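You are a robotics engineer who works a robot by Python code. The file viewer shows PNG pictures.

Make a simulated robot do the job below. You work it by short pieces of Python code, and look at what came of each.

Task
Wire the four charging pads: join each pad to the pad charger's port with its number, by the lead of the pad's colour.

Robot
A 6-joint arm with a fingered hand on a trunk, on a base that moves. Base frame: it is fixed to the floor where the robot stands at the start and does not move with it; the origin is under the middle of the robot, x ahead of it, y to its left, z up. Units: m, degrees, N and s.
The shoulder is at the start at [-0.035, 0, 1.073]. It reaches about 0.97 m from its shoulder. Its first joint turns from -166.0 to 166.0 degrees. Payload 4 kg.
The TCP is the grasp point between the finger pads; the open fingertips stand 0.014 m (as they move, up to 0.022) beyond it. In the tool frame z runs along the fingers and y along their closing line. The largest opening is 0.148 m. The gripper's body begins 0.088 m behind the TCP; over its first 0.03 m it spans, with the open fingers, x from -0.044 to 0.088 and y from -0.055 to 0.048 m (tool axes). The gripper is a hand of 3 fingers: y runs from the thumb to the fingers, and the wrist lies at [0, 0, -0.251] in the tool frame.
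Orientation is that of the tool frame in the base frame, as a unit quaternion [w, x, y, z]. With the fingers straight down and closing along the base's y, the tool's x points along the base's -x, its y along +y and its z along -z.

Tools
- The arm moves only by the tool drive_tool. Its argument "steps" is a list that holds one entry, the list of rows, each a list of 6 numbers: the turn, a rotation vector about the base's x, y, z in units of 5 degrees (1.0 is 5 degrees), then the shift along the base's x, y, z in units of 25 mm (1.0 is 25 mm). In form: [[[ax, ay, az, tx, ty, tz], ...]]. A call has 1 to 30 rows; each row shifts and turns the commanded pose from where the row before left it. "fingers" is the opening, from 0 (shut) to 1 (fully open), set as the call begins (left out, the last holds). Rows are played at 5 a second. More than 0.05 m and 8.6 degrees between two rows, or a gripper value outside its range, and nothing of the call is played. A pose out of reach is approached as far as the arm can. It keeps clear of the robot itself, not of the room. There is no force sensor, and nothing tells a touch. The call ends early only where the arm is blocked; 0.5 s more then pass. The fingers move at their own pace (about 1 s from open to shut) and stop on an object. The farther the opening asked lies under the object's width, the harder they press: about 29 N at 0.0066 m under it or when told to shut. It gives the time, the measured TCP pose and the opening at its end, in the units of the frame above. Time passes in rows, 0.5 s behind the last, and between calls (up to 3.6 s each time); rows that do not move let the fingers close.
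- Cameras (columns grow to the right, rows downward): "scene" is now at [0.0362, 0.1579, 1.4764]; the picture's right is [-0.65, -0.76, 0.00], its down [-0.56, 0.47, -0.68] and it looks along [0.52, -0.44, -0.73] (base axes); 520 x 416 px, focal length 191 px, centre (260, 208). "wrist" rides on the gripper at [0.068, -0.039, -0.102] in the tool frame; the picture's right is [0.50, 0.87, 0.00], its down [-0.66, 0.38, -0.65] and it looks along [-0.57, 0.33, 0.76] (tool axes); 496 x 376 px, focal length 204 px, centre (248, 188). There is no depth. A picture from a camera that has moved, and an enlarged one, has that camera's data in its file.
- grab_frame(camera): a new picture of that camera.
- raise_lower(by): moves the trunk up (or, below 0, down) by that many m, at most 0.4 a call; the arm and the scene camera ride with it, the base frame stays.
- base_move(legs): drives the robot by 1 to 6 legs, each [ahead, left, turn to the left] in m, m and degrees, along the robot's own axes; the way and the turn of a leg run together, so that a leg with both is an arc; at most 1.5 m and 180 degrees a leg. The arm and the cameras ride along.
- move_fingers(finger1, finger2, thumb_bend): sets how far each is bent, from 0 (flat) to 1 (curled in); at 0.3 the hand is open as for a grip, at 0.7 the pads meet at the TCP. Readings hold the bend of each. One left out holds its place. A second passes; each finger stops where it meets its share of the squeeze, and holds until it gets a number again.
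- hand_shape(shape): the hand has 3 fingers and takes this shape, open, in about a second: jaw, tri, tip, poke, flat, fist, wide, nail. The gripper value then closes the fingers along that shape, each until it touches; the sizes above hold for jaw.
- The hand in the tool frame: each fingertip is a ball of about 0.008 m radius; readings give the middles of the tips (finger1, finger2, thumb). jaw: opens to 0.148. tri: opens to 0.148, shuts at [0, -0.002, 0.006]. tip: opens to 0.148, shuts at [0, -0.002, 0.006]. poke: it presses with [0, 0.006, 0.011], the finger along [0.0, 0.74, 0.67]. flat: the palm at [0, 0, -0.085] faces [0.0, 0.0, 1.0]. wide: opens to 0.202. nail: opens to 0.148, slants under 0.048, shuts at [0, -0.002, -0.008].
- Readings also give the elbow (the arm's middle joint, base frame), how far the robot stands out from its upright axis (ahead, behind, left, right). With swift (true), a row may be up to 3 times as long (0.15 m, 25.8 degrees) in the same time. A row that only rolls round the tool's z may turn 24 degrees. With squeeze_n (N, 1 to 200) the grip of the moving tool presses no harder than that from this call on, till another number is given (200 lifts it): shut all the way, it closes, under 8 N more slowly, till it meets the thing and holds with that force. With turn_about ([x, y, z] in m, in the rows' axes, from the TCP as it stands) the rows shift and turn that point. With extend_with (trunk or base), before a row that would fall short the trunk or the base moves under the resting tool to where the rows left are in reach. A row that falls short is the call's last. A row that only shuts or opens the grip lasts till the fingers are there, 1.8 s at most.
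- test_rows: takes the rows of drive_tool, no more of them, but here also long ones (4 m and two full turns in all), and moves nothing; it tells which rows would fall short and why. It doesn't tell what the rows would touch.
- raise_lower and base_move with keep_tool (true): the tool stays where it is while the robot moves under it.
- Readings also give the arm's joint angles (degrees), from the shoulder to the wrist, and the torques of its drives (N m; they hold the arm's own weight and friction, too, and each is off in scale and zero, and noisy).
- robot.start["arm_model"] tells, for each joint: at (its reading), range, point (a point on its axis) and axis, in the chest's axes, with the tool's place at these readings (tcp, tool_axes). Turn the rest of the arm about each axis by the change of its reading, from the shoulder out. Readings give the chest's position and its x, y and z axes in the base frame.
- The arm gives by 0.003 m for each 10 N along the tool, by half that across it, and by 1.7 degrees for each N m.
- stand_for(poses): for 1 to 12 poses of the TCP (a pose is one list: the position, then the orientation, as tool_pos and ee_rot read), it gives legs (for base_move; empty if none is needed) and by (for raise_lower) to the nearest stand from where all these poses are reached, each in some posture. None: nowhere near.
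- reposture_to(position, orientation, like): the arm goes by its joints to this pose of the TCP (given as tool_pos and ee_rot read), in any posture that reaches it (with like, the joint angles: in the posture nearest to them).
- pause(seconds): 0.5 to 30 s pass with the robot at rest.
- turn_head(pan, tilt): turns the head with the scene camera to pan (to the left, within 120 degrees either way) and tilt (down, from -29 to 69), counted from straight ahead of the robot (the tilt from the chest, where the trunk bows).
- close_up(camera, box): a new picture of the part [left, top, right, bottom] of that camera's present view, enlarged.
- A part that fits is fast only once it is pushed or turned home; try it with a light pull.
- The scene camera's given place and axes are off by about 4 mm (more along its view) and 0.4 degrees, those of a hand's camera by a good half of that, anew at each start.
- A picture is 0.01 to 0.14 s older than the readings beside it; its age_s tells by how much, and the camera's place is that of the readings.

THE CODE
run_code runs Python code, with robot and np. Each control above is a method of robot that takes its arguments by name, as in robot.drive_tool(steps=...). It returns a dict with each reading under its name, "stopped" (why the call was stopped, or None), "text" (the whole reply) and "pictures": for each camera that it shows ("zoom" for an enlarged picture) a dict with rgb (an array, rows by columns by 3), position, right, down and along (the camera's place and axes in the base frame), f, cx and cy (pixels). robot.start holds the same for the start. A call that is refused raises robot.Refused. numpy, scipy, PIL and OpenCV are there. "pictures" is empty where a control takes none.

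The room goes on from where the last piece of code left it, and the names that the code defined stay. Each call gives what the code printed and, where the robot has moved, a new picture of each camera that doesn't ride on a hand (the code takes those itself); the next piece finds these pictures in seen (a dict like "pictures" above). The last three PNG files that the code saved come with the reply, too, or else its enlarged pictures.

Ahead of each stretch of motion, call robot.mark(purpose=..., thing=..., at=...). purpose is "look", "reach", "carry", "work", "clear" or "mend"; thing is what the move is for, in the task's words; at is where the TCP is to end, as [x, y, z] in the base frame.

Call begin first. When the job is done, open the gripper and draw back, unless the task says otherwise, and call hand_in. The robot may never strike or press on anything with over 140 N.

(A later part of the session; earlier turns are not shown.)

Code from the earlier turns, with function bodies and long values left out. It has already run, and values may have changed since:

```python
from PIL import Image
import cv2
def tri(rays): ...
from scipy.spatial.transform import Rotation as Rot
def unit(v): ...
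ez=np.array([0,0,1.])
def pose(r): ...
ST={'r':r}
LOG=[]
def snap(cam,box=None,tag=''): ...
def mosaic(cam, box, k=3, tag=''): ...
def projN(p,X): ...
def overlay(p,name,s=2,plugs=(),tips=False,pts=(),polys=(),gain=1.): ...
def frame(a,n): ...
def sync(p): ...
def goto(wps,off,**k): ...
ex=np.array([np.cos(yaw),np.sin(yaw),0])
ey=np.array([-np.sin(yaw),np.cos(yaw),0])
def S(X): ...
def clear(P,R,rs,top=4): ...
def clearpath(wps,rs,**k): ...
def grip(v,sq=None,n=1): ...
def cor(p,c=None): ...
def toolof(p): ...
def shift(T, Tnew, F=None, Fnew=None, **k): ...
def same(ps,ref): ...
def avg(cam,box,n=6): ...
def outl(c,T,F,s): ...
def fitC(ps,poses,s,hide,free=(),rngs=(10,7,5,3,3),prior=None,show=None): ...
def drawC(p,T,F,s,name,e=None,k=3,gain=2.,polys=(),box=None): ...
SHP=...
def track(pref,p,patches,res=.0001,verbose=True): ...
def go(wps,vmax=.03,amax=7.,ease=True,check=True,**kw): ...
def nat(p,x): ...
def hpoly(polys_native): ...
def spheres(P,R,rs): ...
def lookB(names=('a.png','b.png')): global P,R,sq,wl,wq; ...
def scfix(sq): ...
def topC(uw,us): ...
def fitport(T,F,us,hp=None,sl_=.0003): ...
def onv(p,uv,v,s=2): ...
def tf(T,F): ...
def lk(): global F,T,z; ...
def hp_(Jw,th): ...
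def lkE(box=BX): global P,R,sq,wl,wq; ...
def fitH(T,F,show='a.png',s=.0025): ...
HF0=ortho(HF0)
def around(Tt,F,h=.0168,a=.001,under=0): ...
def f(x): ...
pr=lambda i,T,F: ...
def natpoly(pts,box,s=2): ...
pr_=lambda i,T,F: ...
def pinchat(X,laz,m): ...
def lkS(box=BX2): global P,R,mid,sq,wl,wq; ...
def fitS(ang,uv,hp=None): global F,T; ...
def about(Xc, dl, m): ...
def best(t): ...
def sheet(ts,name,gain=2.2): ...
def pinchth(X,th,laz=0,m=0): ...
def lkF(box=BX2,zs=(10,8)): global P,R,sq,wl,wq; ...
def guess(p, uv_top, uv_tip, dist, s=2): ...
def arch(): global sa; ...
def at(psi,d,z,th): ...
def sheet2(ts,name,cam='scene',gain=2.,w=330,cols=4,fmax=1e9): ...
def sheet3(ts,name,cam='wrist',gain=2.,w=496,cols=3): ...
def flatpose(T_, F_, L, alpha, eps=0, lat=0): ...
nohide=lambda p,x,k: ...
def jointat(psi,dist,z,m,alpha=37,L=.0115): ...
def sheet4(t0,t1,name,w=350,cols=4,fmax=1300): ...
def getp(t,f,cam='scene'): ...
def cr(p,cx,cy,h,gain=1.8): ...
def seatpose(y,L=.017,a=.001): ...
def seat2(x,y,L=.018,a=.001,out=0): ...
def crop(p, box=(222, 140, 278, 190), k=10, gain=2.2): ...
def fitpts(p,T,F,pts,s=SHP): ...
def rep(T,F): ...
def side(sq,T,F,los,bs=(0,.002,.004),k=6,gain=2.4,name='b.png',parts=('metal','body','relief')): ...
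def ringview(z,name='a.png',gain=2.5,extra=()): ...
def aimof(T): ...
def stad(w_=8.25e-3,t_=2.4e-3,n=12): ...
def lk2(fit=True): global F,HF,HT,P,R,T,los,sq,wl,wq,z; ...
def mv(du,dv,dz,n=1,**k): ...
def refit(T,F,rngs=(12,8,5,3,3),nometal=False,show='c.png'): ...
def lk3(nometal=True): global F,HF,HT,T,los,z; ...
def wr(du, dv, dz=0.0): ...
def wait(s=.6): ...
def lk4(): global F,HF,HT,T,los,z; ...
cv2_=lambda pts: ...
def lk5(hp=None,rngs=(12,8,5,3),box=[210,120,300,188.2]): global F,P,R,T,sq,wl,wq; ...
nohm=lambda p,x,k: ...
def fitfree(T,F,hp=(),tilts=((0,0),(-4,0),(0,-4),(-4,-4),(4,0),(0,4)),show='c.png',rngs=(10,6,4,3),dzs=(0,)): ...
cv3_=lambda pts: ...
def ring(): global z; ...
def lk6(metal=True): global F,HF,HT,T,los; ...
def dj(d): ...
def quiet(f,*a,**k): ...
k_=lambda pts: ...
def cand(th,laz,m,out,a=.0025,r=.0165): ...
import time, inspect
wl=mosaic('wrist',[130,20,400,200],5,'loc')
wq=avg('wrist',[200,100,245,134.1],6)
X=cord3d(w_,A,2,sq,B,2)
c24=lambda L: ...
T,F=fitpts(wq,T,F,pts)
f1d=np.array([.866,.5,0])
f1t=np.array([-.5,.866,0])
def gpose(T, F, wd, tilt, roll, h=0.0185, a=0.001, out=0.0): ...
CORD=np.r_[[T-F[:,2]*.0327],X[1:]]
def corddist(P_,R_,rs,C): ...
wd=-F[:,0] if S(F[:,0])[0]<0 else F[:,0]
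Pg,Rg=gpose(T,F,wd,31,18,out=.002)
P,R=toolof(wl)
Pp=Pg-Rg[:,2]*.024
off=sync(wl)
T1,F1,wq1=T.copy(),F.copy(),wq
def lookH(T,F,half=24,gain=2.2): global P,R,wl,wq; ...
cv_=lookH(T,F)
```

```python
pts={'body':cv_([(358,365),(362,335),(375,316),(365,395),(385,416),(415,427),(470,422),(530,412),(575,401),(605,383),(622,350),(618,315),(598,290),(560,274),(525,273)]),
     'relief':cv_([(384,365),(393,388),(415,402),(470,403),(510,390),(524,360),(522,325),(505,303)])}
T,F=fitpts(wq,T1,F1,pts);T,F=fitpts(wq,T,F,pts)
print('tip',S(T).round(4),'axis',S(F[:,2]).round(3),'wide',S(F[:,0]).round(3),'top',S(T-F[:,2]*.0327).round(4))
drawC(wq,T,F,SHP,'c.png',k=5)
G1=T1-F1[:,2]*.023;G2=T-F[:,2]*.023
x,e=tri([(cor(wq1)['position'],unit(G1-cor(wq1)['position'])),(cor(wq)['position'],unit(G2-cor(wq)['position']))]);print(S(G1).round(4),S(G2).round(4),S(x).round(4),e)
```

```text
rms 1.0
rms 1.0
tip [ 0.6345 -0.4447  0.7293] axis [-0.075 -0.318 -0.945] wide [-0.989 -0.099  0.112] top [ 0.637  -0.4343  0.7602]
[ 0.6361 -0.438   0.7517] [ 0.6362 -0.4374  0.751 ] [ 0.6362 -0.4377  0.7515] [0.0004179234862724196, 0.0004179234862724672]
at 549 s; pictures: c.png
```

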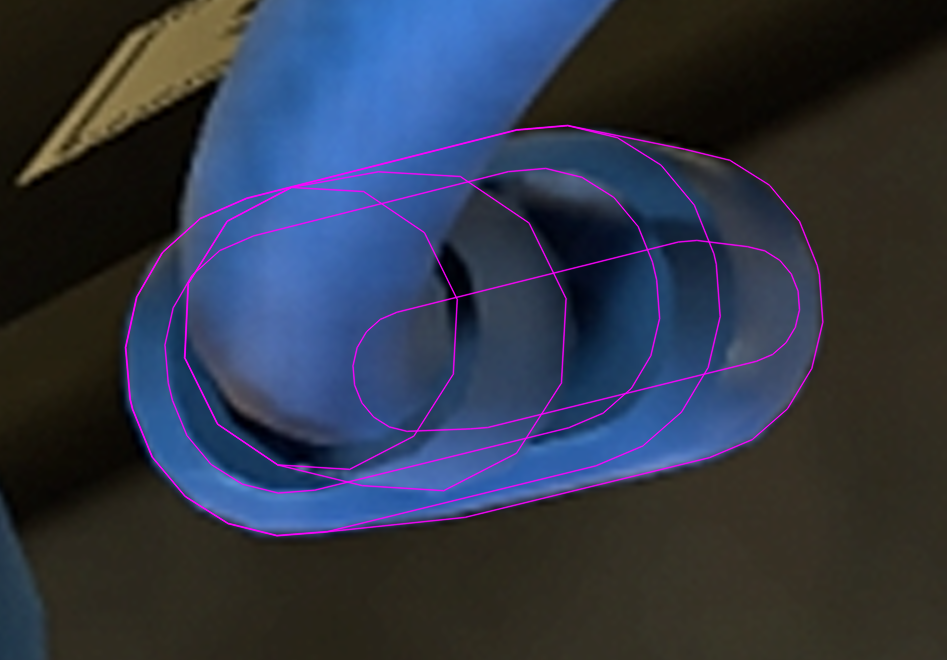

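```python
T=T+(x-G2);wd=-F[:,0] if S(F[:,0])[0]<0 else F[:,0]
Pg,Rg=gpose(T,F,wd,31,16,h=.0168,out=.002)
print(S(Pg),np.degrees(Rot.from_matrix(Rg@R.T).as_rotvec()).round(1),clear(Pg,Rg,[.018]*3,2),corddist(Pg,Rg,[.018]*3,CORD))
off=sync(wl)
r=goto([(Pg,Rg)],off,vmax=.008,amax=4)
cv_=lookH(T,F);print('tips in plug',[(F.T@(P+R@t_-T)*1000).round(1).tolist() for t_ in wq['tips']],'err',S(P-Pg)*1000,clear(P,R,[.018]*3,2))
```

```text
[ 0.6375 -0.4429  0.7515] [-0.4 -0.5  1.6] [(np.float64(7.0), 'mj2', 'shelf'), (np.float64(9.7), 'l2', 'shelf')] [(np.float64(7.3), 'cap2'), (np.float64(10.4), 'tip2')]
rows 4 t 550.4 pos [ 0.5745 -0.5245  0.7531] err mm [ 2.  -1.  -0.7] deg [-0.06  0.04 -0.28] j [44.5, 75.5, 0.0, 28.6, 12.1, 82.9, -1.0] tq [3.39, -26.01, 0.23, -6.97, 0.11, 0.11, -0.01] bend [0.65, 0.65, 0.65] tips [[0.0163, 0.0087, 0.0054], [-0.0155, 0.0094, 0.0056], [0.0001, -0.0178, 0.0063]]
box [210, 145, 273, 193] k 15
tips in plug [[-19.7, 2.3, -21.1], [1.9, -17.5, -8.8], [10.6, 8.6, -23.9]] err [1.4545 0.3294 1.1479] [(np.float64(7.0), 'mj2', 'shelf'), (np.float64(9.5), 'dj2', 'shelf')]
at 550 s; pictures: scene, a.png
```

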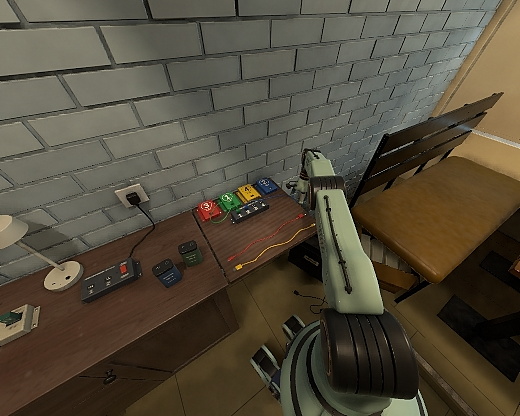

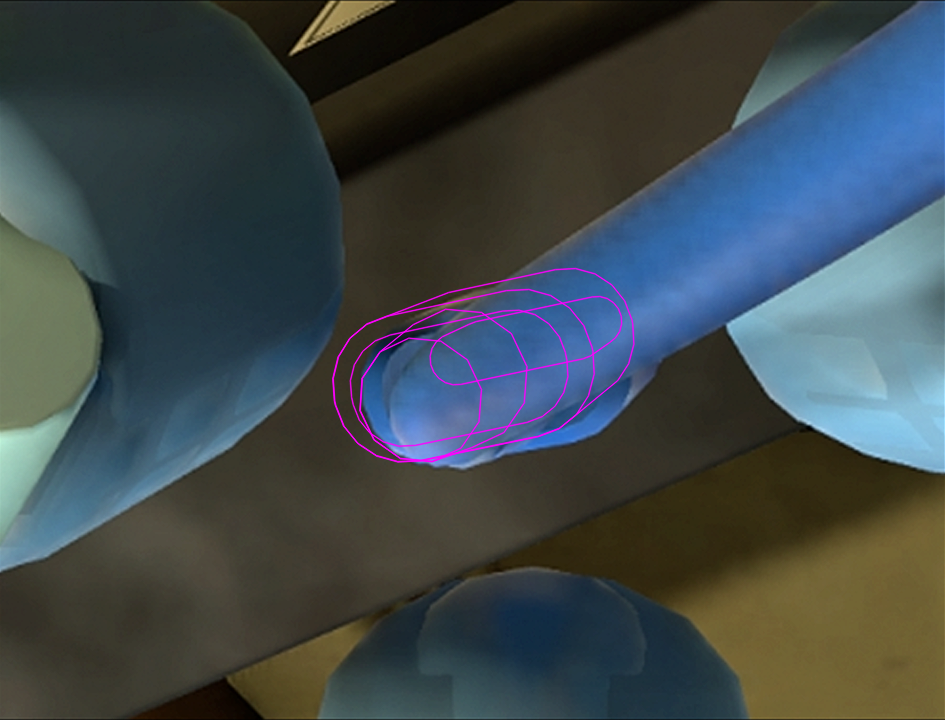

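```python
r=grip(0.0,6,7)
Fh=R@np.c_[-f1d,np.cross([0,0,1],-f1d),[0,0,1]]
T=P+R@np.array([0,0,.0062+.018])-R@f1d*.001;F=Fh
cv_=lookH(T,F);print('tips in plug',[(F.T@(P+R@t_-T)*1000).round(1).tolist() for t_ in wq['tips']])
```

```text
None t 552.1 pos [0.5746, -0.5245, 0.7533] width 0.0073 bend [0.68, 0.71, 0.68] tips [[0.0101, 0.0081, 0.0053], [-0.0052, 0.0035, 0.0033], [0.0, -0.0108, 0.0053]] tq [3.93, -25.41, 0.23, -7.01, 0.1, 0.19, -0.03]
box [213, 148, 276, 196] k 15
tips in plug [[-13.9, -1.9, -19.2], [1.7, -5.6, -21.2], [4.3, 9.4, -19.2]]
at 552 s; pictures: scene, a.png
```

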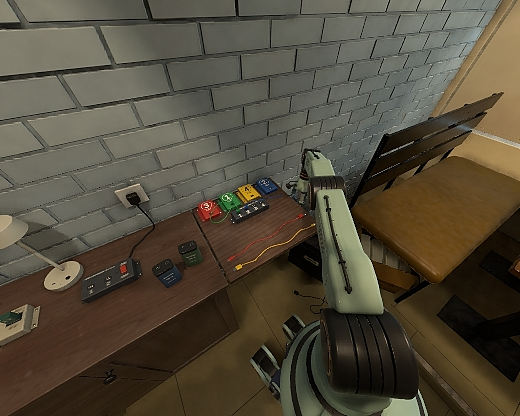

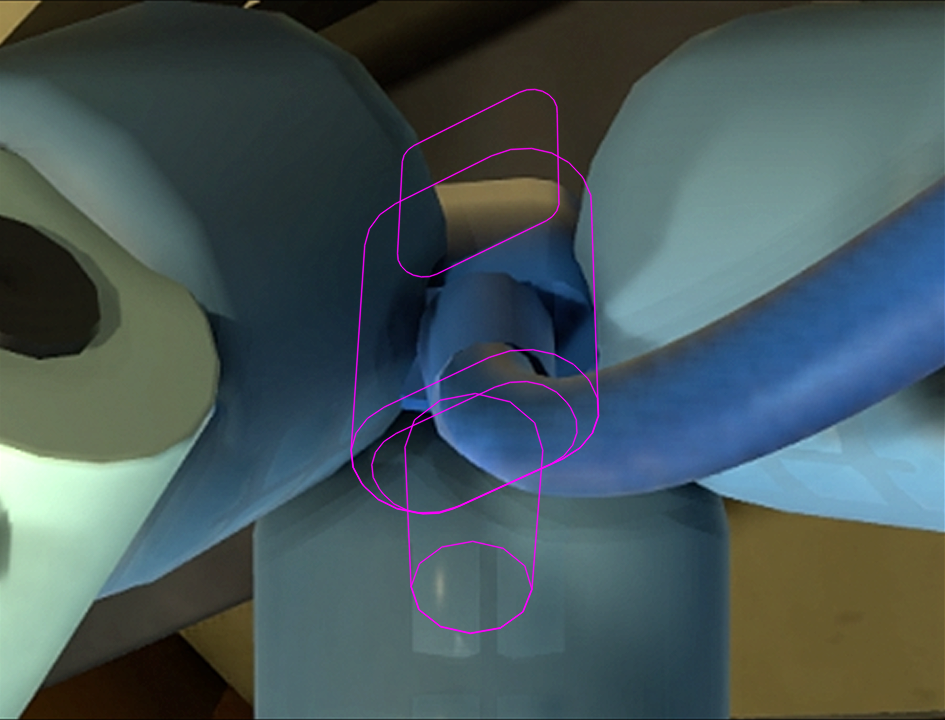

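```python
cd=np.array([.866,-.5,0]);td=np.array([.5,.866,0])
pts={'body':cv_([(440,184),(480,180),(535,178),(558,186),(572,205),(585,260),(597,345),(405,410),(425,410)]),
     'relief':cv_([(432,300),(452,280),(480,273),(520,281),(545,303),(554,340),(419,335),(424,375),(437,415),(455,442)])}
a_=unit(np.array([0,0,1])*np.cos(.38)-cd*np.sin(.38));F0=R@frame(a_,cd);T0=P+R@(cd*.003+td*.0013+np.array([0,0,.005])+a_*.018)
T,F=fitpts(wq,T0,F0,pts);T,F=fitpts(wq,T,F,pts);rep(T,F);drawC(wq,T,F,SHP,'c.png',k=4)
print(S(T),S(F[:,2]))
```

```text
rms 1.53
rms 1.53
tip cam,thin,down [-6.86 -2.21 28.04] tilt to cam, to f1 [-19.9  -3.8] roll -98.7 tips [[-12.9, 0.6, -26.2], [0.4, -8.1, -23.5], [8.0, 5.2, -25.0]]
[ 0.6321 -0.4428  0.7249] [-0.2478 -0.1229 -0.961 ]
at 552 s; pictures: c.png
```

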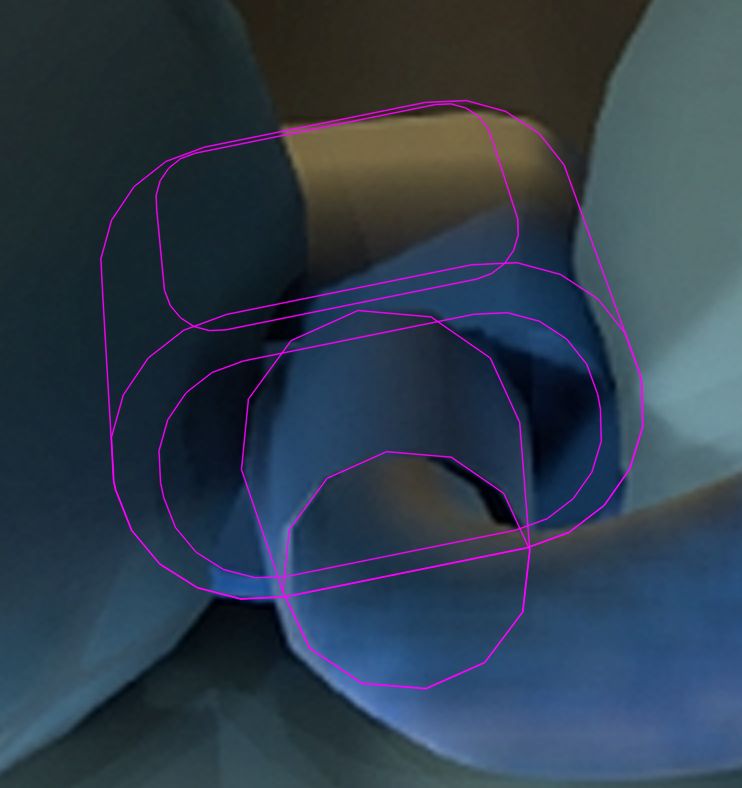

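```python
Tfree=T1+(x-G1);Ffree=frame(unit(ex*-.085+ey*-.316-ez*.945),ey*.95-ex*.07)
def spose(T,F,nd,tilt,roll=0,h=.0155,a=.001,b=0.):
    # flat facing the camera; nd: flat normal toward the camera; tilt: wrist leans away from the camera side, relative to the plug
    wd_=np.cross(F[:,2],nd);zc=np.cos(np.radians(tilt))*F[:,2]+np.sin(np.radians(tilt))*nd
    e=Rot.from_rotvec(-zc*np.radians(roll)).as_matrix()@unit(nd-zc*(zc@nd))
    R_=Rot.from_matrix(np.c_[e,np.cross(zc,e),zc]@np.c_[cd,td,[0,0,1]].T).as_matrix()
    return T-F[:,2]*h-e*a-np.cross(zc,e)*b-zc*.0055,R_
for tilt in (18,21,24):
  for roll in (-10,-5,0):
    P_,R_=spose(Tfree,Ffree,Ffree[:,1],tilt,roll,a=.003)
    print(tilt,roll,S(P_).round(4),S(R_[:,2]).round(2),np.degrees(np.arctan2(*S(-R_[:,1])[[1,0]])).round(),clear(P_,R_,[.017]*3,2),corddist(P_,R_,[.017]*3,CORD))
```

```text
18 -10 [ 0.6353 -0.4429  0.75  ] [-0.11 -0.01 -0.99] 144.0 [(np.float64(-2.0), 'mj2', 'shelf'), (np.float64(4.4), 'l2', 'shelf')] [(np.float64(10.3), 'cap2'), (np.float64(10.7), 'cap0')]
18 -5 [ 0.6356 -0.4429  0.75  ] [-0.11 -0.01 -0.99] 149.0 [(np.float64(1.3), 'mj2', 'shelf'), (np.float64(2.4), 'mj0', 'shelf')] [(np.float64(9.3), 'pl0'), (np.float64(10.1), 'mj0')]
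18 0 [ 0.6358 -0.4429  0.7499] [-0.11 -0.01 -0.99] 154.0 [(np.float64(-1.0), 'mj0', 'shelf'), (np.float64(4.8), 'mj2', 'shelf')] [(np.float64(6.4), 'pl0'), (np.float64(7.4), 'mj0')]
21 -10 [ 0.6353 -0.4432  0.7498] [-0.12  0.04 -0.99] 144.0 [(np.float64(0.6), 'mj2', 'shelf'), (np.float64(6.2), 'l2', 'shelf')] [(np.float64(9.9), 'cap2'), (np.float64(10.6), 'cap0')]
21 -5 [ 0.6356 -0.4432  0.7498] [-0.12  0.04 -0.99] 149.0 [(np.float64(3.9), 'mj2', 'shelf'), (np.float64(5.0), 'mj0', 'shelf')] [(np.float64(10.1), 'cap0'), (np.float64(10.4), 'cap2')]
21 0 [ 0.6358 -0.4432  0.7498] [-0.12  0.04 -0.99] 154.0 [(np.float64(1.6), 'mj0', 'shelf'), (np.float64(7.1), 'l0', 'shelf')] [(np.float64(8.1), 'mj0'), (np.float64(9.6), 'cap0')]
24 -10 [ 0.6353 -0.4435  0.7496] [-0.12  0.1  -0.99] 144.0 [(np.float64(3.3), 'mj2', 'shelf'), (np.float64(8.1), 'l2', 'shelf')] [(np.float64(9.6), 'cap2'), (np.float64(10.5), 'cap0')]
24 -5 [ 0.6356 -0.4435  0.7496] [-0.12  0.1  -0.99] 149.0 [(np.float64(6.6), 'mj2', 'shelf'), (np.float64(7.7), 'mj0', 'shelf')] [(np.float64(10.0), 'cap0'), (np.float64(10.1), 'cap2')]
24 0 [ 0.6358 -0.4435  0.7496] [-0.12  0.1  -0.99] 154.0 [(np.float64(4.3), 'mj0', 'shelf'), (np.float64(9.0), 'l0', 'shelf')] [(np.float64(9.1), 'mj0'), (np.float64(9.4), 'cap0')]
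at 552 s; pictures: none, as the robot has not moved
```

```python
Pg,Rg=spose(Tfree,Ffree,Ffree[:,1],24,-5,a=.003)
off=sync(wl)
r=goto([(P,R),(P,R),(Pg,Rg)],off,vmax=.004,amax=3,fingers=.12)
r=robot.pause(seconds=.6);ST['r']=r
T,F=Tfree,Ffree
cv_=lookH(T,F);print('tips in plug',[(F.T@(P+R@t_-T)*1000).round(1).tolist() for t_ in wq['tips']],'err',S(P-Pg)*1000,clear(P,R,[.017]*3,2))
```

```text
rows 5 t 553.4 pos [ 0.569  -0.5242  0.7482] err mm [ 0.2 -0.2 -2.3] deg [-0.   -0.03 -0.13] j [42.9, 67.3, 0.0, 45.2, 7.7, 69.4, -7.7] tq [3.43, -25.48, 0.28, -6.52, -0.03, 0.01, -0.06] bend [0.66, 0.66, 0.65] tips [[0.0142, 0.008, 0.0067], [-0.0139, 0.0076, 0.0058], [-0.0001, -0.0177, 0.006]]
box [215, 143, 278, 191] k 15
tips in plug [[-14.3, 4.4, -16.7], [2.6, -18.3, -7.4], [15.5, 5.3, -17.7]] err [-0.4985 -1.323   0.2729] [(np.float64(8.1), 'mj2', 'shelf'), (np.float64(8.9), 'mj0', 'shelf')]
at 554 s; pictures: scene, a.png
```

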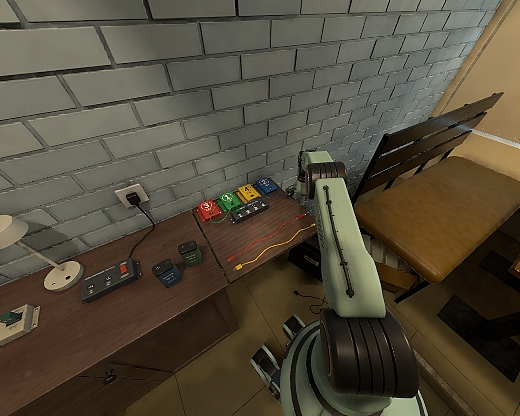

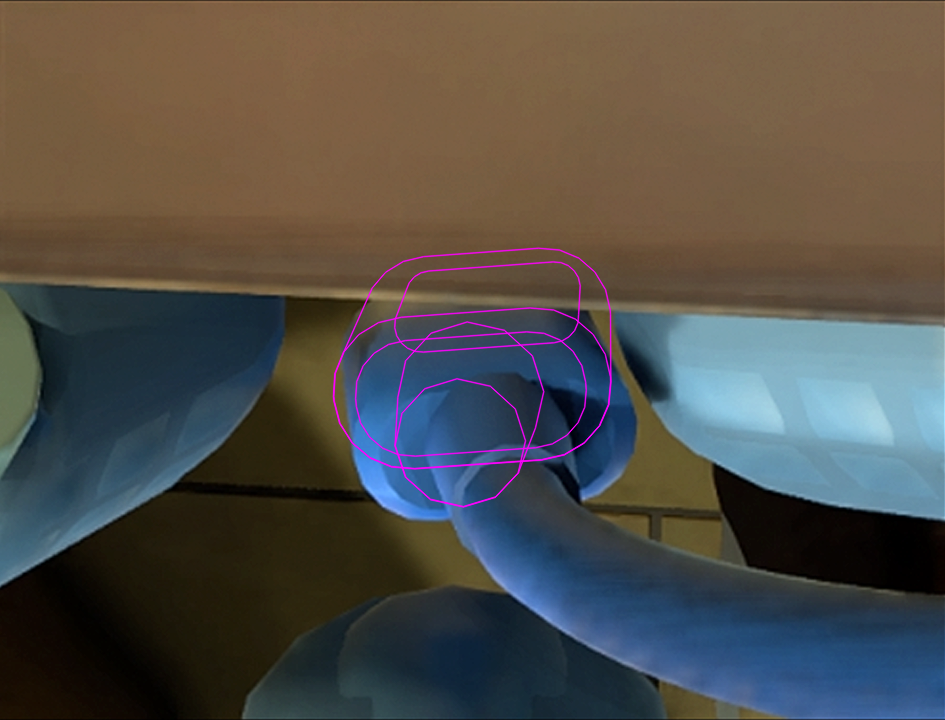

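```python
pts={'body':cv_([(358,305),(344,350),(347,400),(354,462),(372,498),(405,517),(440,520),(590,497),(618,475),(634,445),(634,410),(615,355),(592,312)]),
     'relief':cv_([(427,440),(435,405),(462,380),(500,372),(535,385),(560,420),(572,460),(578,495),(440,490),(452,520),(470,548)])}
T,F=fitpts(wq,Tfree-ey*.002,Ffree,pts);T,F=fitpts(wq,T,F,pts);rep(T,F);drawC(wq,T,F,SHP,'c.png',k=4)
print(S(T),S(F[:,2]),S(Tfree))
```

```text
rms 1.1
rms 1.1
tip cam,thin,down [-0.8  -0.49 16.99] tilt to cam, to f1 [-20.8  -4.1] roll -94.8 tips [[-14.5, 4.6, -14.7], [2.4, -17.9, -5.0], [15.2, 6.7, -12.6]]
[ 0.6325 -0.444   0.7331] [-0.193  -0.2696 -0.9434] [ 0.6337 -0.4449  0.7298]
at 554 s; pictures: c.png
```

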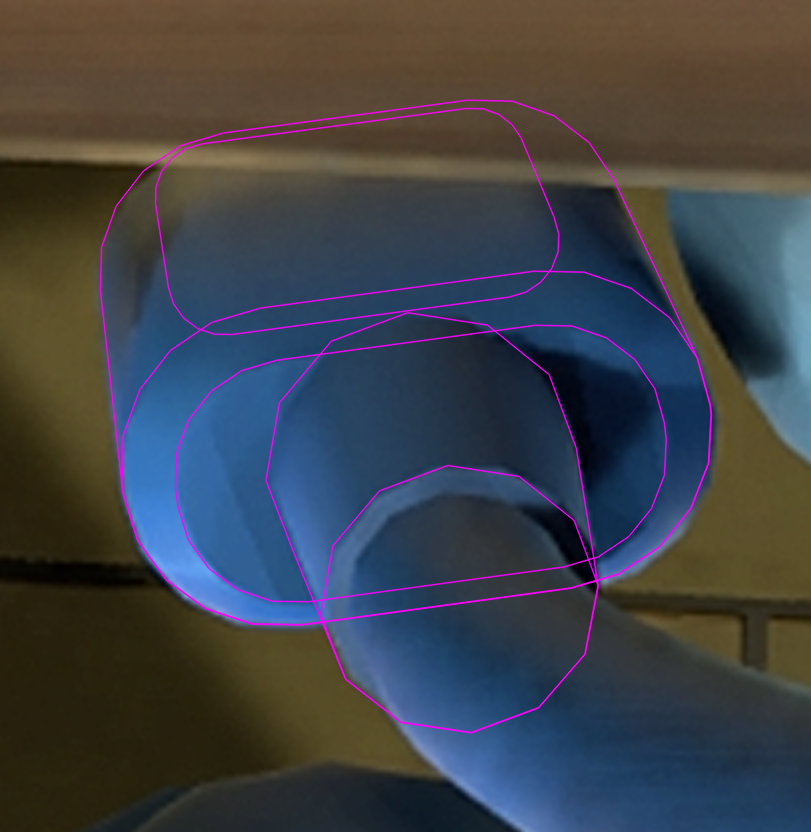

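```python
r=mv(0,.5,2.2,2)
r=grip(0.0,6,7)
cv_=lookH(T+ez*.001,F)
```

```text
None t 554.6 [0.5702, -0.5241, 0.7514] tq [3.78, -24.75, 0.16, -7.0, 0.01, 0.17, 0.05] tips [[0.0159, 0.0075, 0.0065], [-0.0139, 0.0076, 0.0058], [-0.0001, -0.0177, 0.006]]
None t 556.3 pos [0.5703, -0.5242, 0.7514] width 0.0041 bend [0.71, 0.69, 0.69] tips [[0.0059, 0.0038, 0.0051], [-0.0086, 0.0061, 0.0051], [-0.0001, -0.0093, 0.0048]] tq [3.75, -25.06, 0.41, -6.81, 0.03, 0.1, -0.01]
box [216, 149, 279, 197] k 15
at 556 s; pictures: scene, a.png
```

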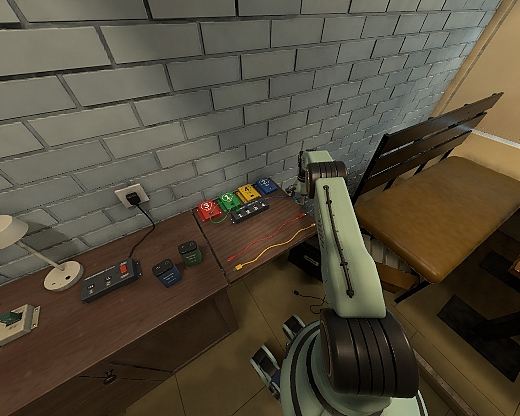

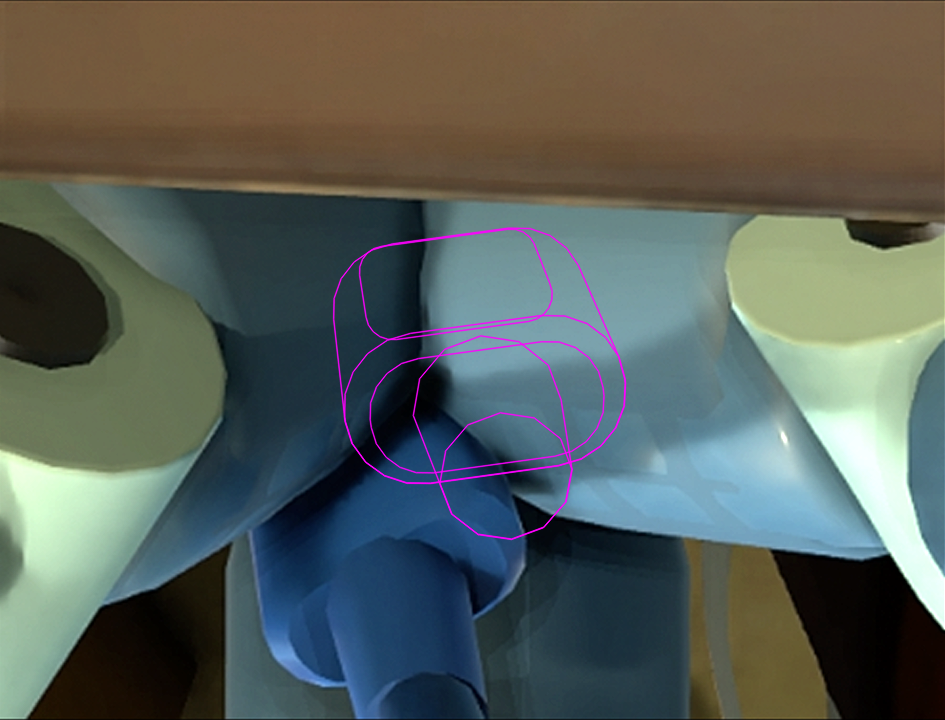

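```python
def g2pose(T,F,wd,tilt,roll,h=.015,a=.001,out=0.):
    # wd: wide axis toward the narrow-end finger (finger 2); tilt: outward lean relative to the plug; roll: + turns the hand to the left
    n_=np.cross(F[:,2],wd);n_=n_*np.sign(n_@ey)
    zc=np.cos(np.radians(tilt))*F[:,2]+np.sin(np.radians(tilt))*n_
    e=-(Rot.from_rotvec(-zc*np.radians(roll)).as_matrix()@wd)
    R_=Rot.from_matrix(np.c_[e,np.cross(zc,e),zc]@np.c_[cd,td,[0,0,1]].T).as_matrix()
    return T-F[:,2]*h+wd*a-ey*out-zc*.0055,R_
wd=-Ffree[:,0] if S(Ffree[:,0])[0]<0 else Ffree[:,0];print(S(wd))
for tilt in (26,29,32):
  for roll in (10,14,18):
    P_,R_=g2pose(Tfree,Ffree,wd,tilt,roll,out=.003)
    print(tilt,roll,S(P_).round(4),S(R_[:,2]).round(2),np.degrees(np.arctan2(*S(-R_[:,1])[[1,0]])).round(),clear(P_,R_,[.0165]*3,2),corddist(P_,R_,[.0165]*3,CORD))
Pg,Rg=g2pose(Tfree,Ffree,wd,29,14,out=.003)
P,R=toolof(wl)
Rm=Rot.from_rotvec(Rot.from_matrix(Rg@R.T).as_rotvec()*.5).as_matrix()@R
wps=[(P-R[:,2]*.035,R),(Pg-Rg[:,2]*.052-ey*.004,Rm),(Pg-Rg[:,2]*.045,Rg),(Pg-Rg[:,2]*.022,Rg)]
prev=(P,R)
for Pn,Rn in wps:
    for s_i in (.25,.5,.75,1):
        Ri=Rot.from_rotvec(Rot.from_matrix(Rn@prev[1].T).as_rotvec()*s_i).as_matrix()@prev[1];Pi=prev[0]+(Pn-prev[0])*s_i
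        print(S(Pi).round(3),clear(Pi,Ri,[.018]*3,1),corddist(Pi,Ri,[.018]*3,CORD)[0])
    prev=(Pn,Rn)
```

```text
[ 0.9908  0.073  -0.1135]
26 10 [ 0.6366 -0.4438  0.7493] [-0.12  0.13 -0.98] -107.0 [(np.float64(-0.6), 'mj0', 'shelf'), (np.float64(4.7), 'l0', 'shelf')] [(np.float64(6.2), 'cap0'), (np.float64(8.6), 'dj0')]
26 14 [ 0.6366 -0.4438  0.7493] [-0.12  0.13 -0.98] -103.0 [(np.float64(1.6), 'mj0', 'shelf'), (np.float64(6.6), 'l0', 'shelf')] [(np.float64(6.8), 'cap0'), (np.float64(9.5), 'dj0')]
26 18 [ 0.6366 -0.4438  0.7493] [-0.12  0.13 -0.98] -99.0 [(np.float64(4.1), 'mj0', 'shelf'), (np.float64(8.6), 'l0', 'shelf')] [(np.float64(7.4), 'cap0'), (np.float64(10.5), 'dj0')]
29 10 [ 0.6366 -0.4441  0.7492] [-0.13  0.18 -0.98] -107.0 [(np.float64(2.2), 'mj0', 'shelf'), (np.float64(6.8), 'l0', 'shelf')] [(np.float64(5.6), 'cap0'), (np.float64(8.1), 'dj0')]
29 14 [ 0.6366 -0.4441  0.7492] [-0.13  0.18 -0.98] -103.0 [(np.float64(4.5), 'mj0', 'shelf'), (np.float64(8.6), 'l0', 'shelf')] [(np.float64(6.3), 'cap0'), (np.float64(9.1), 'dj0')]
29 18 [ 0.6366 -0.4441  0.7492] [-0.13  0.18 -0.98] -99.0 [(np.float64(6.9), 'mj0', 'shelf'), (np.float64(10.6), 'l0', 'shelf')] [(np.float64(7.0), 'cap0'), (np.float64(10.1), 'dj0')]
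32 10 [ 0.6366 -0.4444  0.7492] [-0.13  0.23 -0.96] -108.0 [(np.float64(5.2), 'mj0', 'shelf'), (np.float64(8.9), 'l0', 'shelf')] [(np.float64(5.1), 'cap0'), (np.float64(7.7), 'dj0')]
32 14 [ 0.6366 -0.4444  0.7492] [-0.13  0.23 -0.96] -104.0 [(np.float64(7.4), 'mj0', 'shelf'), (np.float64(10.7), 'l0', 'shelf')] [(np.float64(5.9), 'cap0'), (np.float64(8.8), 'dj0')]
32 18 [ 0.6366 -0.4444  0.7492] [-0.13  0.23 -0.96] -100.0 [(np.float64(9.8), 'mj0', 'shelf'), (np.float64(12.7), 'l0', 'shelf')] [(np.float64(6.7), 'cap0'), (np.float64(9.9), 'dj0')]
[ 0.636 -0.444  0.759] [(np.float64(7.7), 'mj0', 'shelf')] (np.float64(8.3), 'cap0')
[ 0.637 -0.445  0.767] [(np.float64(9.6), 'mj0', 'shelf')] (np.float64(6.2), 'tip0')
[ 0.638 -0.445  0.776] [(np.float64(13.4), 'l0', 'shelf')] (np.float64(6.1), 'tip0')
[ 0.639 -0.446  0.785] [(np.float64(14.5), 'dj2', 'shelf')] (np.float64(7.4), 'tip0')
[ 0.64  -0.449  0.789] [(np.float64(12.0), 'dj0', 'shelf')] (np.float64(4.3), 'dj0')
[ 0.641 -0.452  0.792] [(np.float64(11.0), 'dj0', 'shelf')] (np.float64(2.8), 'dj0')
[ 0.642 -0.455  0.796] [(np.float64(12.6), 'dj0', 'shelf')] (np.float64(4.3), 'cap0')
[ 0.643 -0.458  0.8  ] [(np.float64(16.4), 'dj0', 'shelf')] (np.float64(8.4), 'cap0')
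[ 0.643 -0.456  0.798] [(np.float64(15.2), 'dj0', 'shelf')] (np.float64(8.3), 'cap0')
[ 0.643 -0.455  0.797] [(np.float64(15.3), 'dj0', 'shelf')] (np.float64(9.1), 'tip0')
[ 0.642 -0.454  0.795] [(np.float64(16.7), 'dj0', 'shelf')] (np.float64(10.8), 'tip0')
[ 0.642 -0.452  0.793] [(np.float64(19.4), 'dj0', 'shelf')] (np.float64(13.1), 'tip0')
[ 0.642 -0.451  0.788] [(np.float64(16.7), 'dj0', 'shelf')] (np.float64(10.5), 'tip0')
[ 0.641 -0.45   0.782] [(np.float64(14.9), 'dj0', 'shelf')] (np.float64(8.2), 'tip0')
[ 0.64  -0.449  0.776] [(np.float64(13.9), 'dj0', 'shelf')] (np.float64(6.2), 'tip0')
[ 0.639 -0.448  0.771] [(np.float64(12.8), 'dj0', 'shelf')] (np.float64(4.8), 'tip0')
at 556 s; pictures: none, as the robot has not moved
```

```python
Pg,Rg=g2pose(Tfree,Ffree,wd,30,12,a=.0045,out=.002)
off=sync(wl)
robot.mark(purpose='mend',thing='blue lead USB-C plug',at=Pg.tolist())
r=grip(.13,6,3)
Rm=Rot.from_rotvec(Rot.from_matrix(Rg@R.T).as_rotvec()*.45).as_matrix()@R
wps=[(P-R[:,2]*.038,R),(Pg-Rg[:,2]*.056-ey*.004,Rm),(Pg-Rg[:,2]*.047,Rg),(Pg-Rg[:,2]*.025,Rg)]
r=goto(wps,off,vmax=.012,amax=8)
T,F=Tfree,Ffree
cv_=lookH(T,F);print(S(P),clear(P,R,[.018]*3,2))
```

```text
None t 557.7 pos [0.5703, -0.5242, 0.7514] width 0.0194 bend [0.65, 0.65, 0.65] tips [[0.0157, 0.0082, 0.0059], [-0.0141, 0.0091, 0.0061], [-0.0003, -0.0174, 0.006]] tq [3.69, -25.0, 0.1, -6.7, 0.04, 0.06, 0.01]
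rows 19 t 562.0 pos [ 0.5764 -0.5315  0.7736] err mm [-0.2 -1.9 -2. ] deg [ 0.29 -0.03  0.  ] j [44.8, 74.1, 0.0, 27.7, 11.7, 84.5, -115.6] tq [4.27, -25.38, 0.08, -7.49, 0.0, 0.09, 0.03] bend [0.65, 0.65, 0.65] tips [[0.0157, 0.0082, 0.0059], [-0.0141, 0.0091, 0.0061], [-0.0003, -0.0174, 0.006]]
box [222, 127, 285, 175] k 15
[ 0.6418 -0.4494  0.7729] [(np.float64(13.7), 'dj0', 'shelf'), (np.float64(14.6), 'l0', 'shelf')]
at 562 s; pictures: scene, a.png
```

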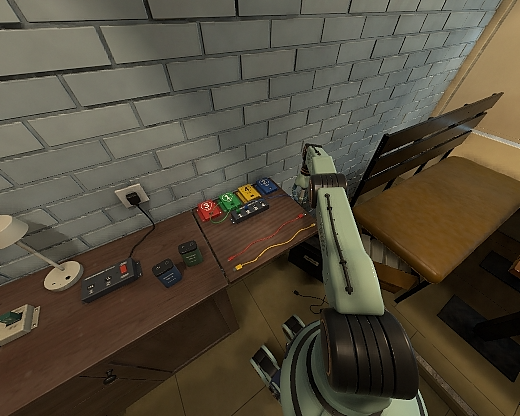

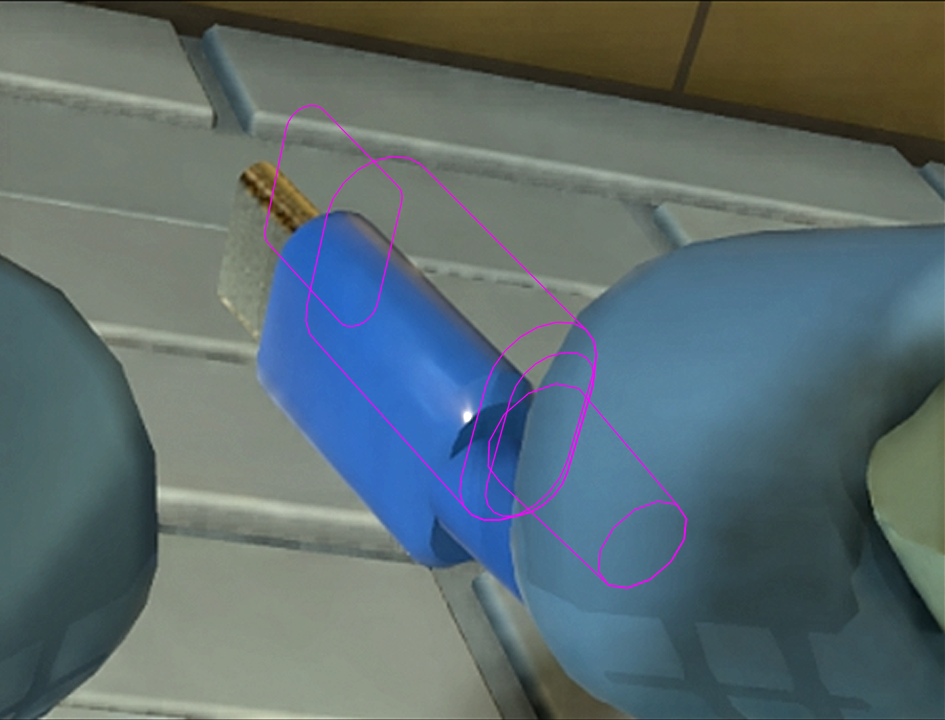

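```python
pts={'body':cv_([(345,212),(320,217),(295,232),(275,280),(258,365),(265,388),(340,478),(410,558),(440,567),(375,226),(450,303),(520,377)]),
     'metal':cv_([(258,162),(243,174),(230,230),(219,285),(224,302),(250,332),(275,167),(305,198)]),
     'relief':cv_([(445,530),(480,564),(515,597)])}
T,F=fitpts(wq,Tfree,Ffree,pts)
HP=[cv_([(505,540),(520,400),(560,320),(640,250),(945,210),(945,720),(640,720),(540,640)])]
(po,),_=fitC([wq],[(T,F)],SHP,hpoly(HP),rngs=(5,3,3),show=['c.png']);T,F=po
print(S(T).round(4),S(F[:,2]).round(3),S(F[:,0]).round(3),'was',S(Tfree).round(4))
los=unit(T-cor(wq)['position']);print(S(los))
```

```text
rms 0.65
med res 0.24 n 283 {}
[ 0.6373 -0.4464  0.7289] [-0.068 -0.311 -0.948] [-0.993 -0.075  0.095] was [ 0.6337 -0.4449  0.7298]
[ 0.352   0.2666 -0.8972]
at 562 s; pictures: c.png
```

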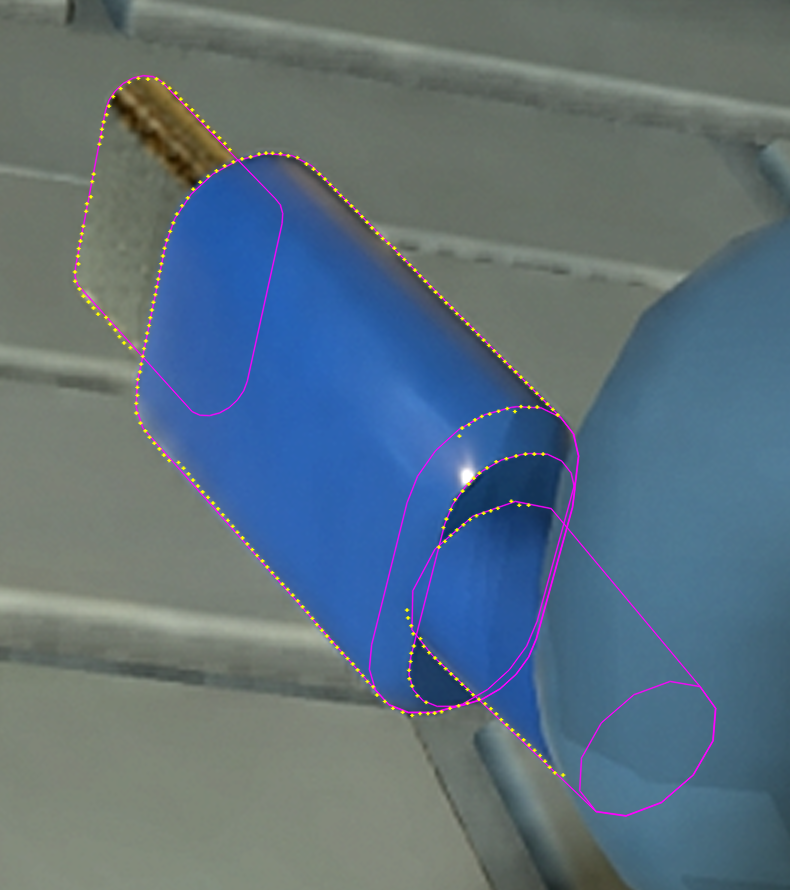

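```python
T=T+los*.002;wd=-F[:,0] if S(F[:,0])[0]<0 else F[:,0]
Pg,Rg=g2pose(T,F,wd,29,11,a=.0042,out=.0015,h=.0155)
print(S(Pg),np.degrees(Rot.from_matrix(Rg@R.T).as_rotvec()).round(1),clear(Pg,Rg,[.017]*3,2))
off=sync(wl)
r=goto([(Pg,Rg)],off,vmax=.008,amax=4)
cv_=lookH(T,F);print('tips in plug',[(F.T@(P+R@t_-T)*1000).round(1).tolist() for t_ in wq['tips']],'err',S(P-Pg)*1000,clear(P,R,[.017]*3,2))
```

```text
[ 0.6438 -0.4432  0.7467] [-1.1 -0.7 -1. ] [(np.float64(2.2), 'mj0', 'shelf'), (np.float64(6.4), 'l0', 'shelf')]
rows 4 t 563.1 pos [ 0.5808 -0.5237  0.7491] err mm [ 1.4  0.2 -0.3] deg [ 0.07 -0.28  0.04] j [44.0, 73.2, 0.0, 33.6, 12.0, 77.9, -115.1] tq [3.81, -25.69, 0.05, -6.59, 0.09, 0.03, -0.06] bend [0.65, 0.65, 0.65] tips [[0.0157, 0.0082, 0.0059], [-0.0141, 0.0091, 0.0061], [-0.0003, -0.0174, 0.006]]
box [217, 144, 280, 192] k 15
tips in plug [[8.7, 10.8, -23.1], [-19.8, 3.1, -18.8], [1.8, -14.9, -8.8]] err [-0.5194  1.3525  1.9821] [(np.float64(0.7), 'mj0', 'shelf'), (np.float64(5.0), 'l0', 'shelf')]
at 564 s; pictures: scene, a.png
```

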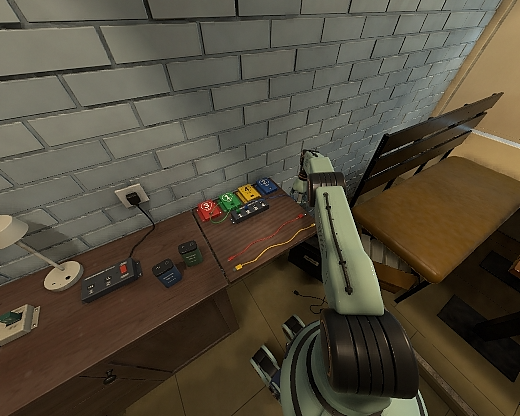

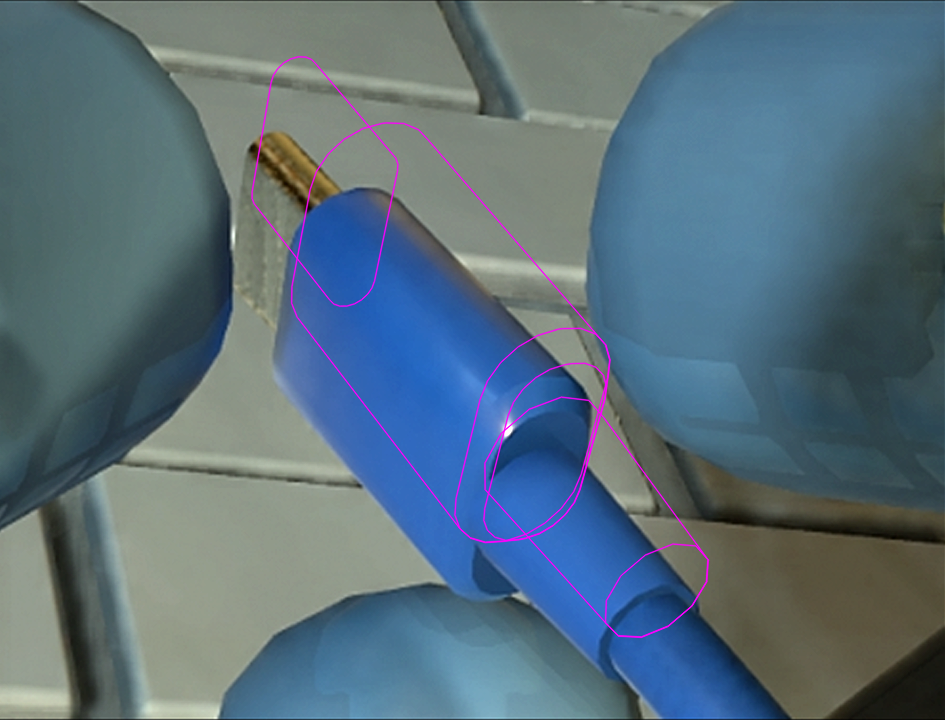

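```python
pts={'body':cv_([(360,188),(330,197),(303,215),(288,260),(274,360),(281,385),(365,490),(455,590),(490,599),(398,200),(490,295),(575,385)]),
     'metal':cv_([(272,131),(251,146),(240,220),(234,278),(243,298),(270,325),(290,138),(330,182)]),
     'relief':cv_([(490,560),(545,618),(605,672),(600,480),(650,548),(695,608)])}
T,F=fitpts(wq,T,F,pts)
(po,),_=fitC([wq],[(T,F)],SHP,lambda p,x,k:np.zeros(len(x),bool),rngs=(4,3,3),show=['c.png']);T,F=po
rep(T,F);los=unit(T-cor(wq)['position']);print('with bias');rep(T+los*.002,F)
```

```text
rms 0.92
med res 0.26 n 436 {}
tip cam,thin,down [ 2.71 -7.91 18.36] tilt to cam, to f1 [  1.8 -28.2] roll 8.8 tips [[9.6, 12.4, -21.9], [-18.5, 4.6, -15.6], [3.9, -13.2, -7.0]]
with bias
tip cam,thin,down [ 1.65 -8.04 20.04] tilt to cam, to f1 [  1.8 -28.2] roll 8.8 tips [[10.6, 11.5, -23.4], [-17.5, 3.7, -17.1], [4.9, -14.1, -8.5]]
at 564 s; pictures: c.png
```

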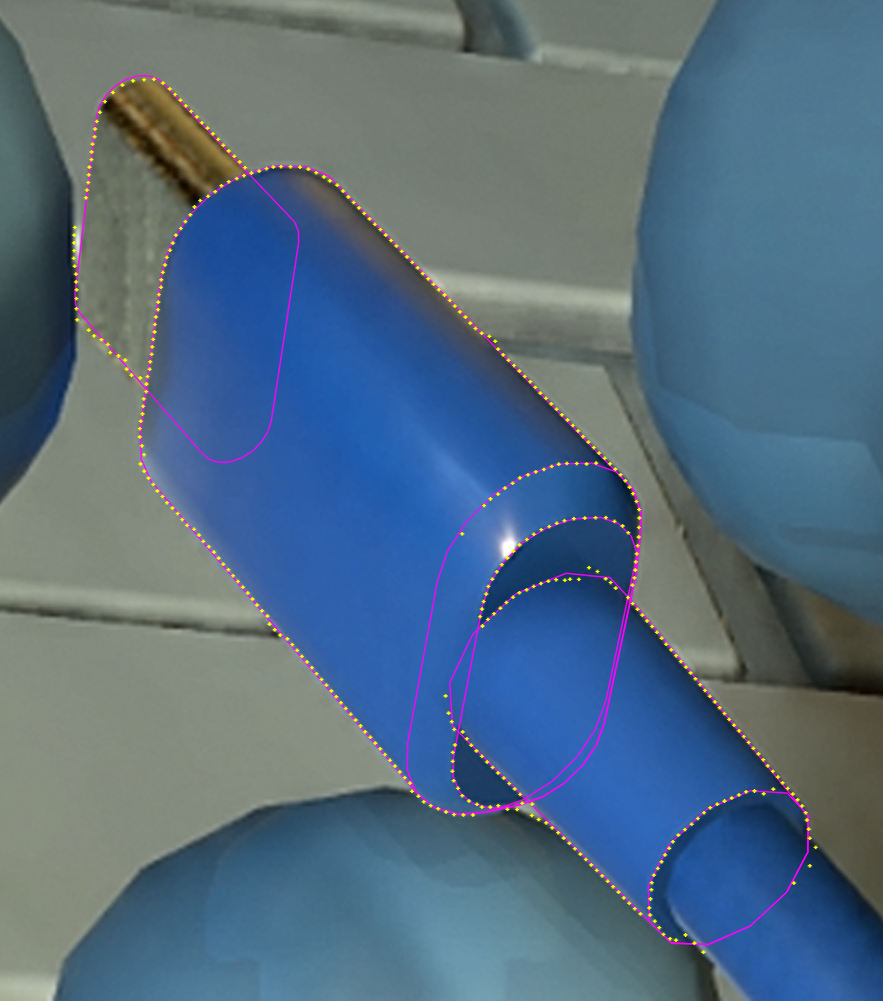

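```python
r=mv(2.5,-.7,0,2)
r=grip(0.0,6,7)
P,R=pose(r);P,R=toolof(snap('wrist'));LOG.pop()
F=R@HF0;T=P+R@(cd*.004+np.array([0,0,.0225]))
cv_=lookH(T,F)
```

```text
None t 564.3 [0.5831, -0.5261, 0.7474] tq [3.77, -25.35, 0.13, -6.98, 0.08, 0.14, 0.03] tips [[0.0157, 0.0082, 0.0059], [-0.0141, 0.0091, 0.0061], [-0.0003, -0.0174, 0.006]]
None t 566.3 pos [0.583, -0.526, 0.7473] width 0.0063 bend [0.69, 0.7, 0.68] tips [[0.0084, 0.0053, 0.0054], [-0.0072, 0.0042, 0.0051], [0.0001, -0.0092, 0.0042]] tq [3.91, -25.43, 0.01, -7.03, 0.04, 0.13, 0.0]
box [214, 144, 277, 192] k 15
at 566 s; pictures: scene, a.png
```

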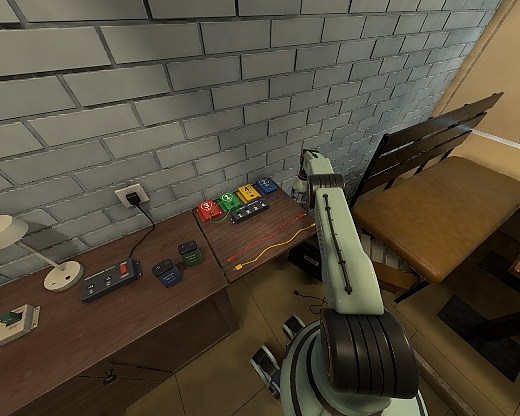

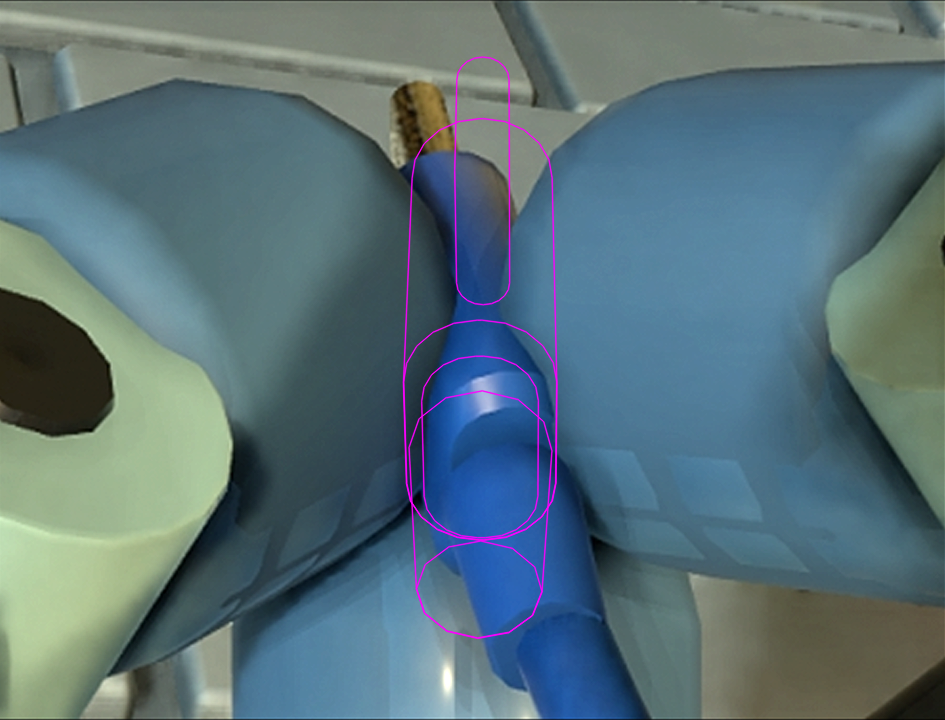

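```python
HPOLY=[cv_([(0,130),(175,75),(305,92),(370,135),(415,190),(445,245),(458,305),(445,350),(430,385),(424,500),(360,560),(120,680),(0,700)]),
       cv_([(945,58),(720,68),(630,92),(560,138),(517,210),(500,270),(499,315),(525,355),(548,390),(560,455),(585,495),(600,545),(945,610)]),
       cv_([(520,625),(560,612),(605,618),(660,720),(530,720)])]
pts={'body':cv_([(440,153),(470,153),(495,168),(512,200),(405,168),(432,520),(440,560),(458,574)]),
     'metal':cv_([(415,81),(395,92),(390,125),(435,88),(448,115),(454,145)]),
     'relief':cv_([(455,480),(475,452),(510,444),(550,452),(578,490),(590,550),(601,608),(463,550),(480,620),(497,672),(520,688)])}
T,F=fitpts(wq,T,F,pts)
(po,),_=fitC([wq],[(T,F)],SHP,hpoly(HPOLY),rngs=(4,3,3),show=['c.png']);T,F=po
rep(T,F);HT=R.T@(T-P);HF=R.T@F
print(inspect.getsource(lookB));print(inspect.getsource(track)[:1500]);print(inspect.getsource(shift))
```

```text
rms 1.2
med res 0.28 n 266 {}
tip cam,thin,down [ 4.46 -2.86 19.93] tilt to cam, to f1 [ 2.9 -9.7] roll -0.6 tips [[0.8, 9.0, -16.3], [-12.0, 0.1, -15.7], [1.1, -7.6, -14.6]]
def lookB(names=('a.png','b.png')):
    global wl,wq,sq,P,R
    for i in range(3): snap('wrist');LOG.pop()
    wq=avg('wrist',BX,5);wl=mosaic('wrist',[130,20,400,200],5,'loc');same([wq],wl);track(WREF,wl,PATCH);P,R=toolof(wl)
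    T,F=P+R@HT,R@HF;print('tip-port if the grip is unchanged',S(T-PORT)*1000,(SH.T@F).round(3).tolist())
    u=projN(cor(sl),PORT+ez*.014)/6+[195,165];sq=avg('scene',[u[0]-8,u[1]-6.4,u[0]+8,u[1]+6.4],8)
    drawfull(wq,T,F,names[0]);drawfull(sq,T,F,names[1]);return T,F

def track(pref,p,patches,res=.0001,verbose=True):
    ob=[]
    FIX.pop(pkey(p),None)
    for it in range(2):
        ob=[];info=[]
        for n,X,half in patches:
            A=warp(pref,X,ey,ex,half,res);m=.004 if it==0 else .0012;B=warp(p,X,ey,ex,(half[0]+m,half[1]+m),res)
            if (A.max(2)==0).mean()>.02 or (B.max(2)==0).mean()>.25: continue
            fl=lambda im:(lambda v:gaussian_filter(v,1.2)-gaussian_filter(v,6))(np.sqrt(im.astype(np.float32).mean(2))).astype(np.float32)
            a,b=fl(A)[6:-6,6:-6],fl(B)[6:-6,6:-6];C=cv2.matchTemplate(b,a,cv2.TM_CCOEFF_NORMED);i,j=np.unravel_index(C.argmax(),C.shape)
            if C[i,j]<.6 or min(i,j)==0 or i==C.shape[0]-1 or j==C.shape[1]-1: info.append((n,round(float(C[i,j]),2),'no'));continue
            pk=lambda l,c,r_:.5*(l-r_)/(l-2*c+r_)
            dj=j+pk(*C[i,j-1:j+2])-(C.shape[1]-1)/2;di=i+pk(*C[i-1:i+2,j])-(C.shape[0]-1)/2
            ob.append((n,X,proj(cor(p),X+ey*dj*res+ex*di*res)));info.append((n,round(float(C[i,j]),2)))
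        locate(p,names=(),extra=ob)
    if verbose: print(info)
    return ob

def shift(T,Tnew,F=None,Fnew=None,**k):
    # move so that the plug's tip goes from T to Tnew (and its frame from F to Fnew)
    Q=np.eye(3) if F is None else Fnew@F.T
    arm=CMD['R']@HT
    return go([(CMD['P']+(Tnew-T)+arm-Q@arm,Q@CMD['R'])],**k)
at 566 s; pictures: c.png
```

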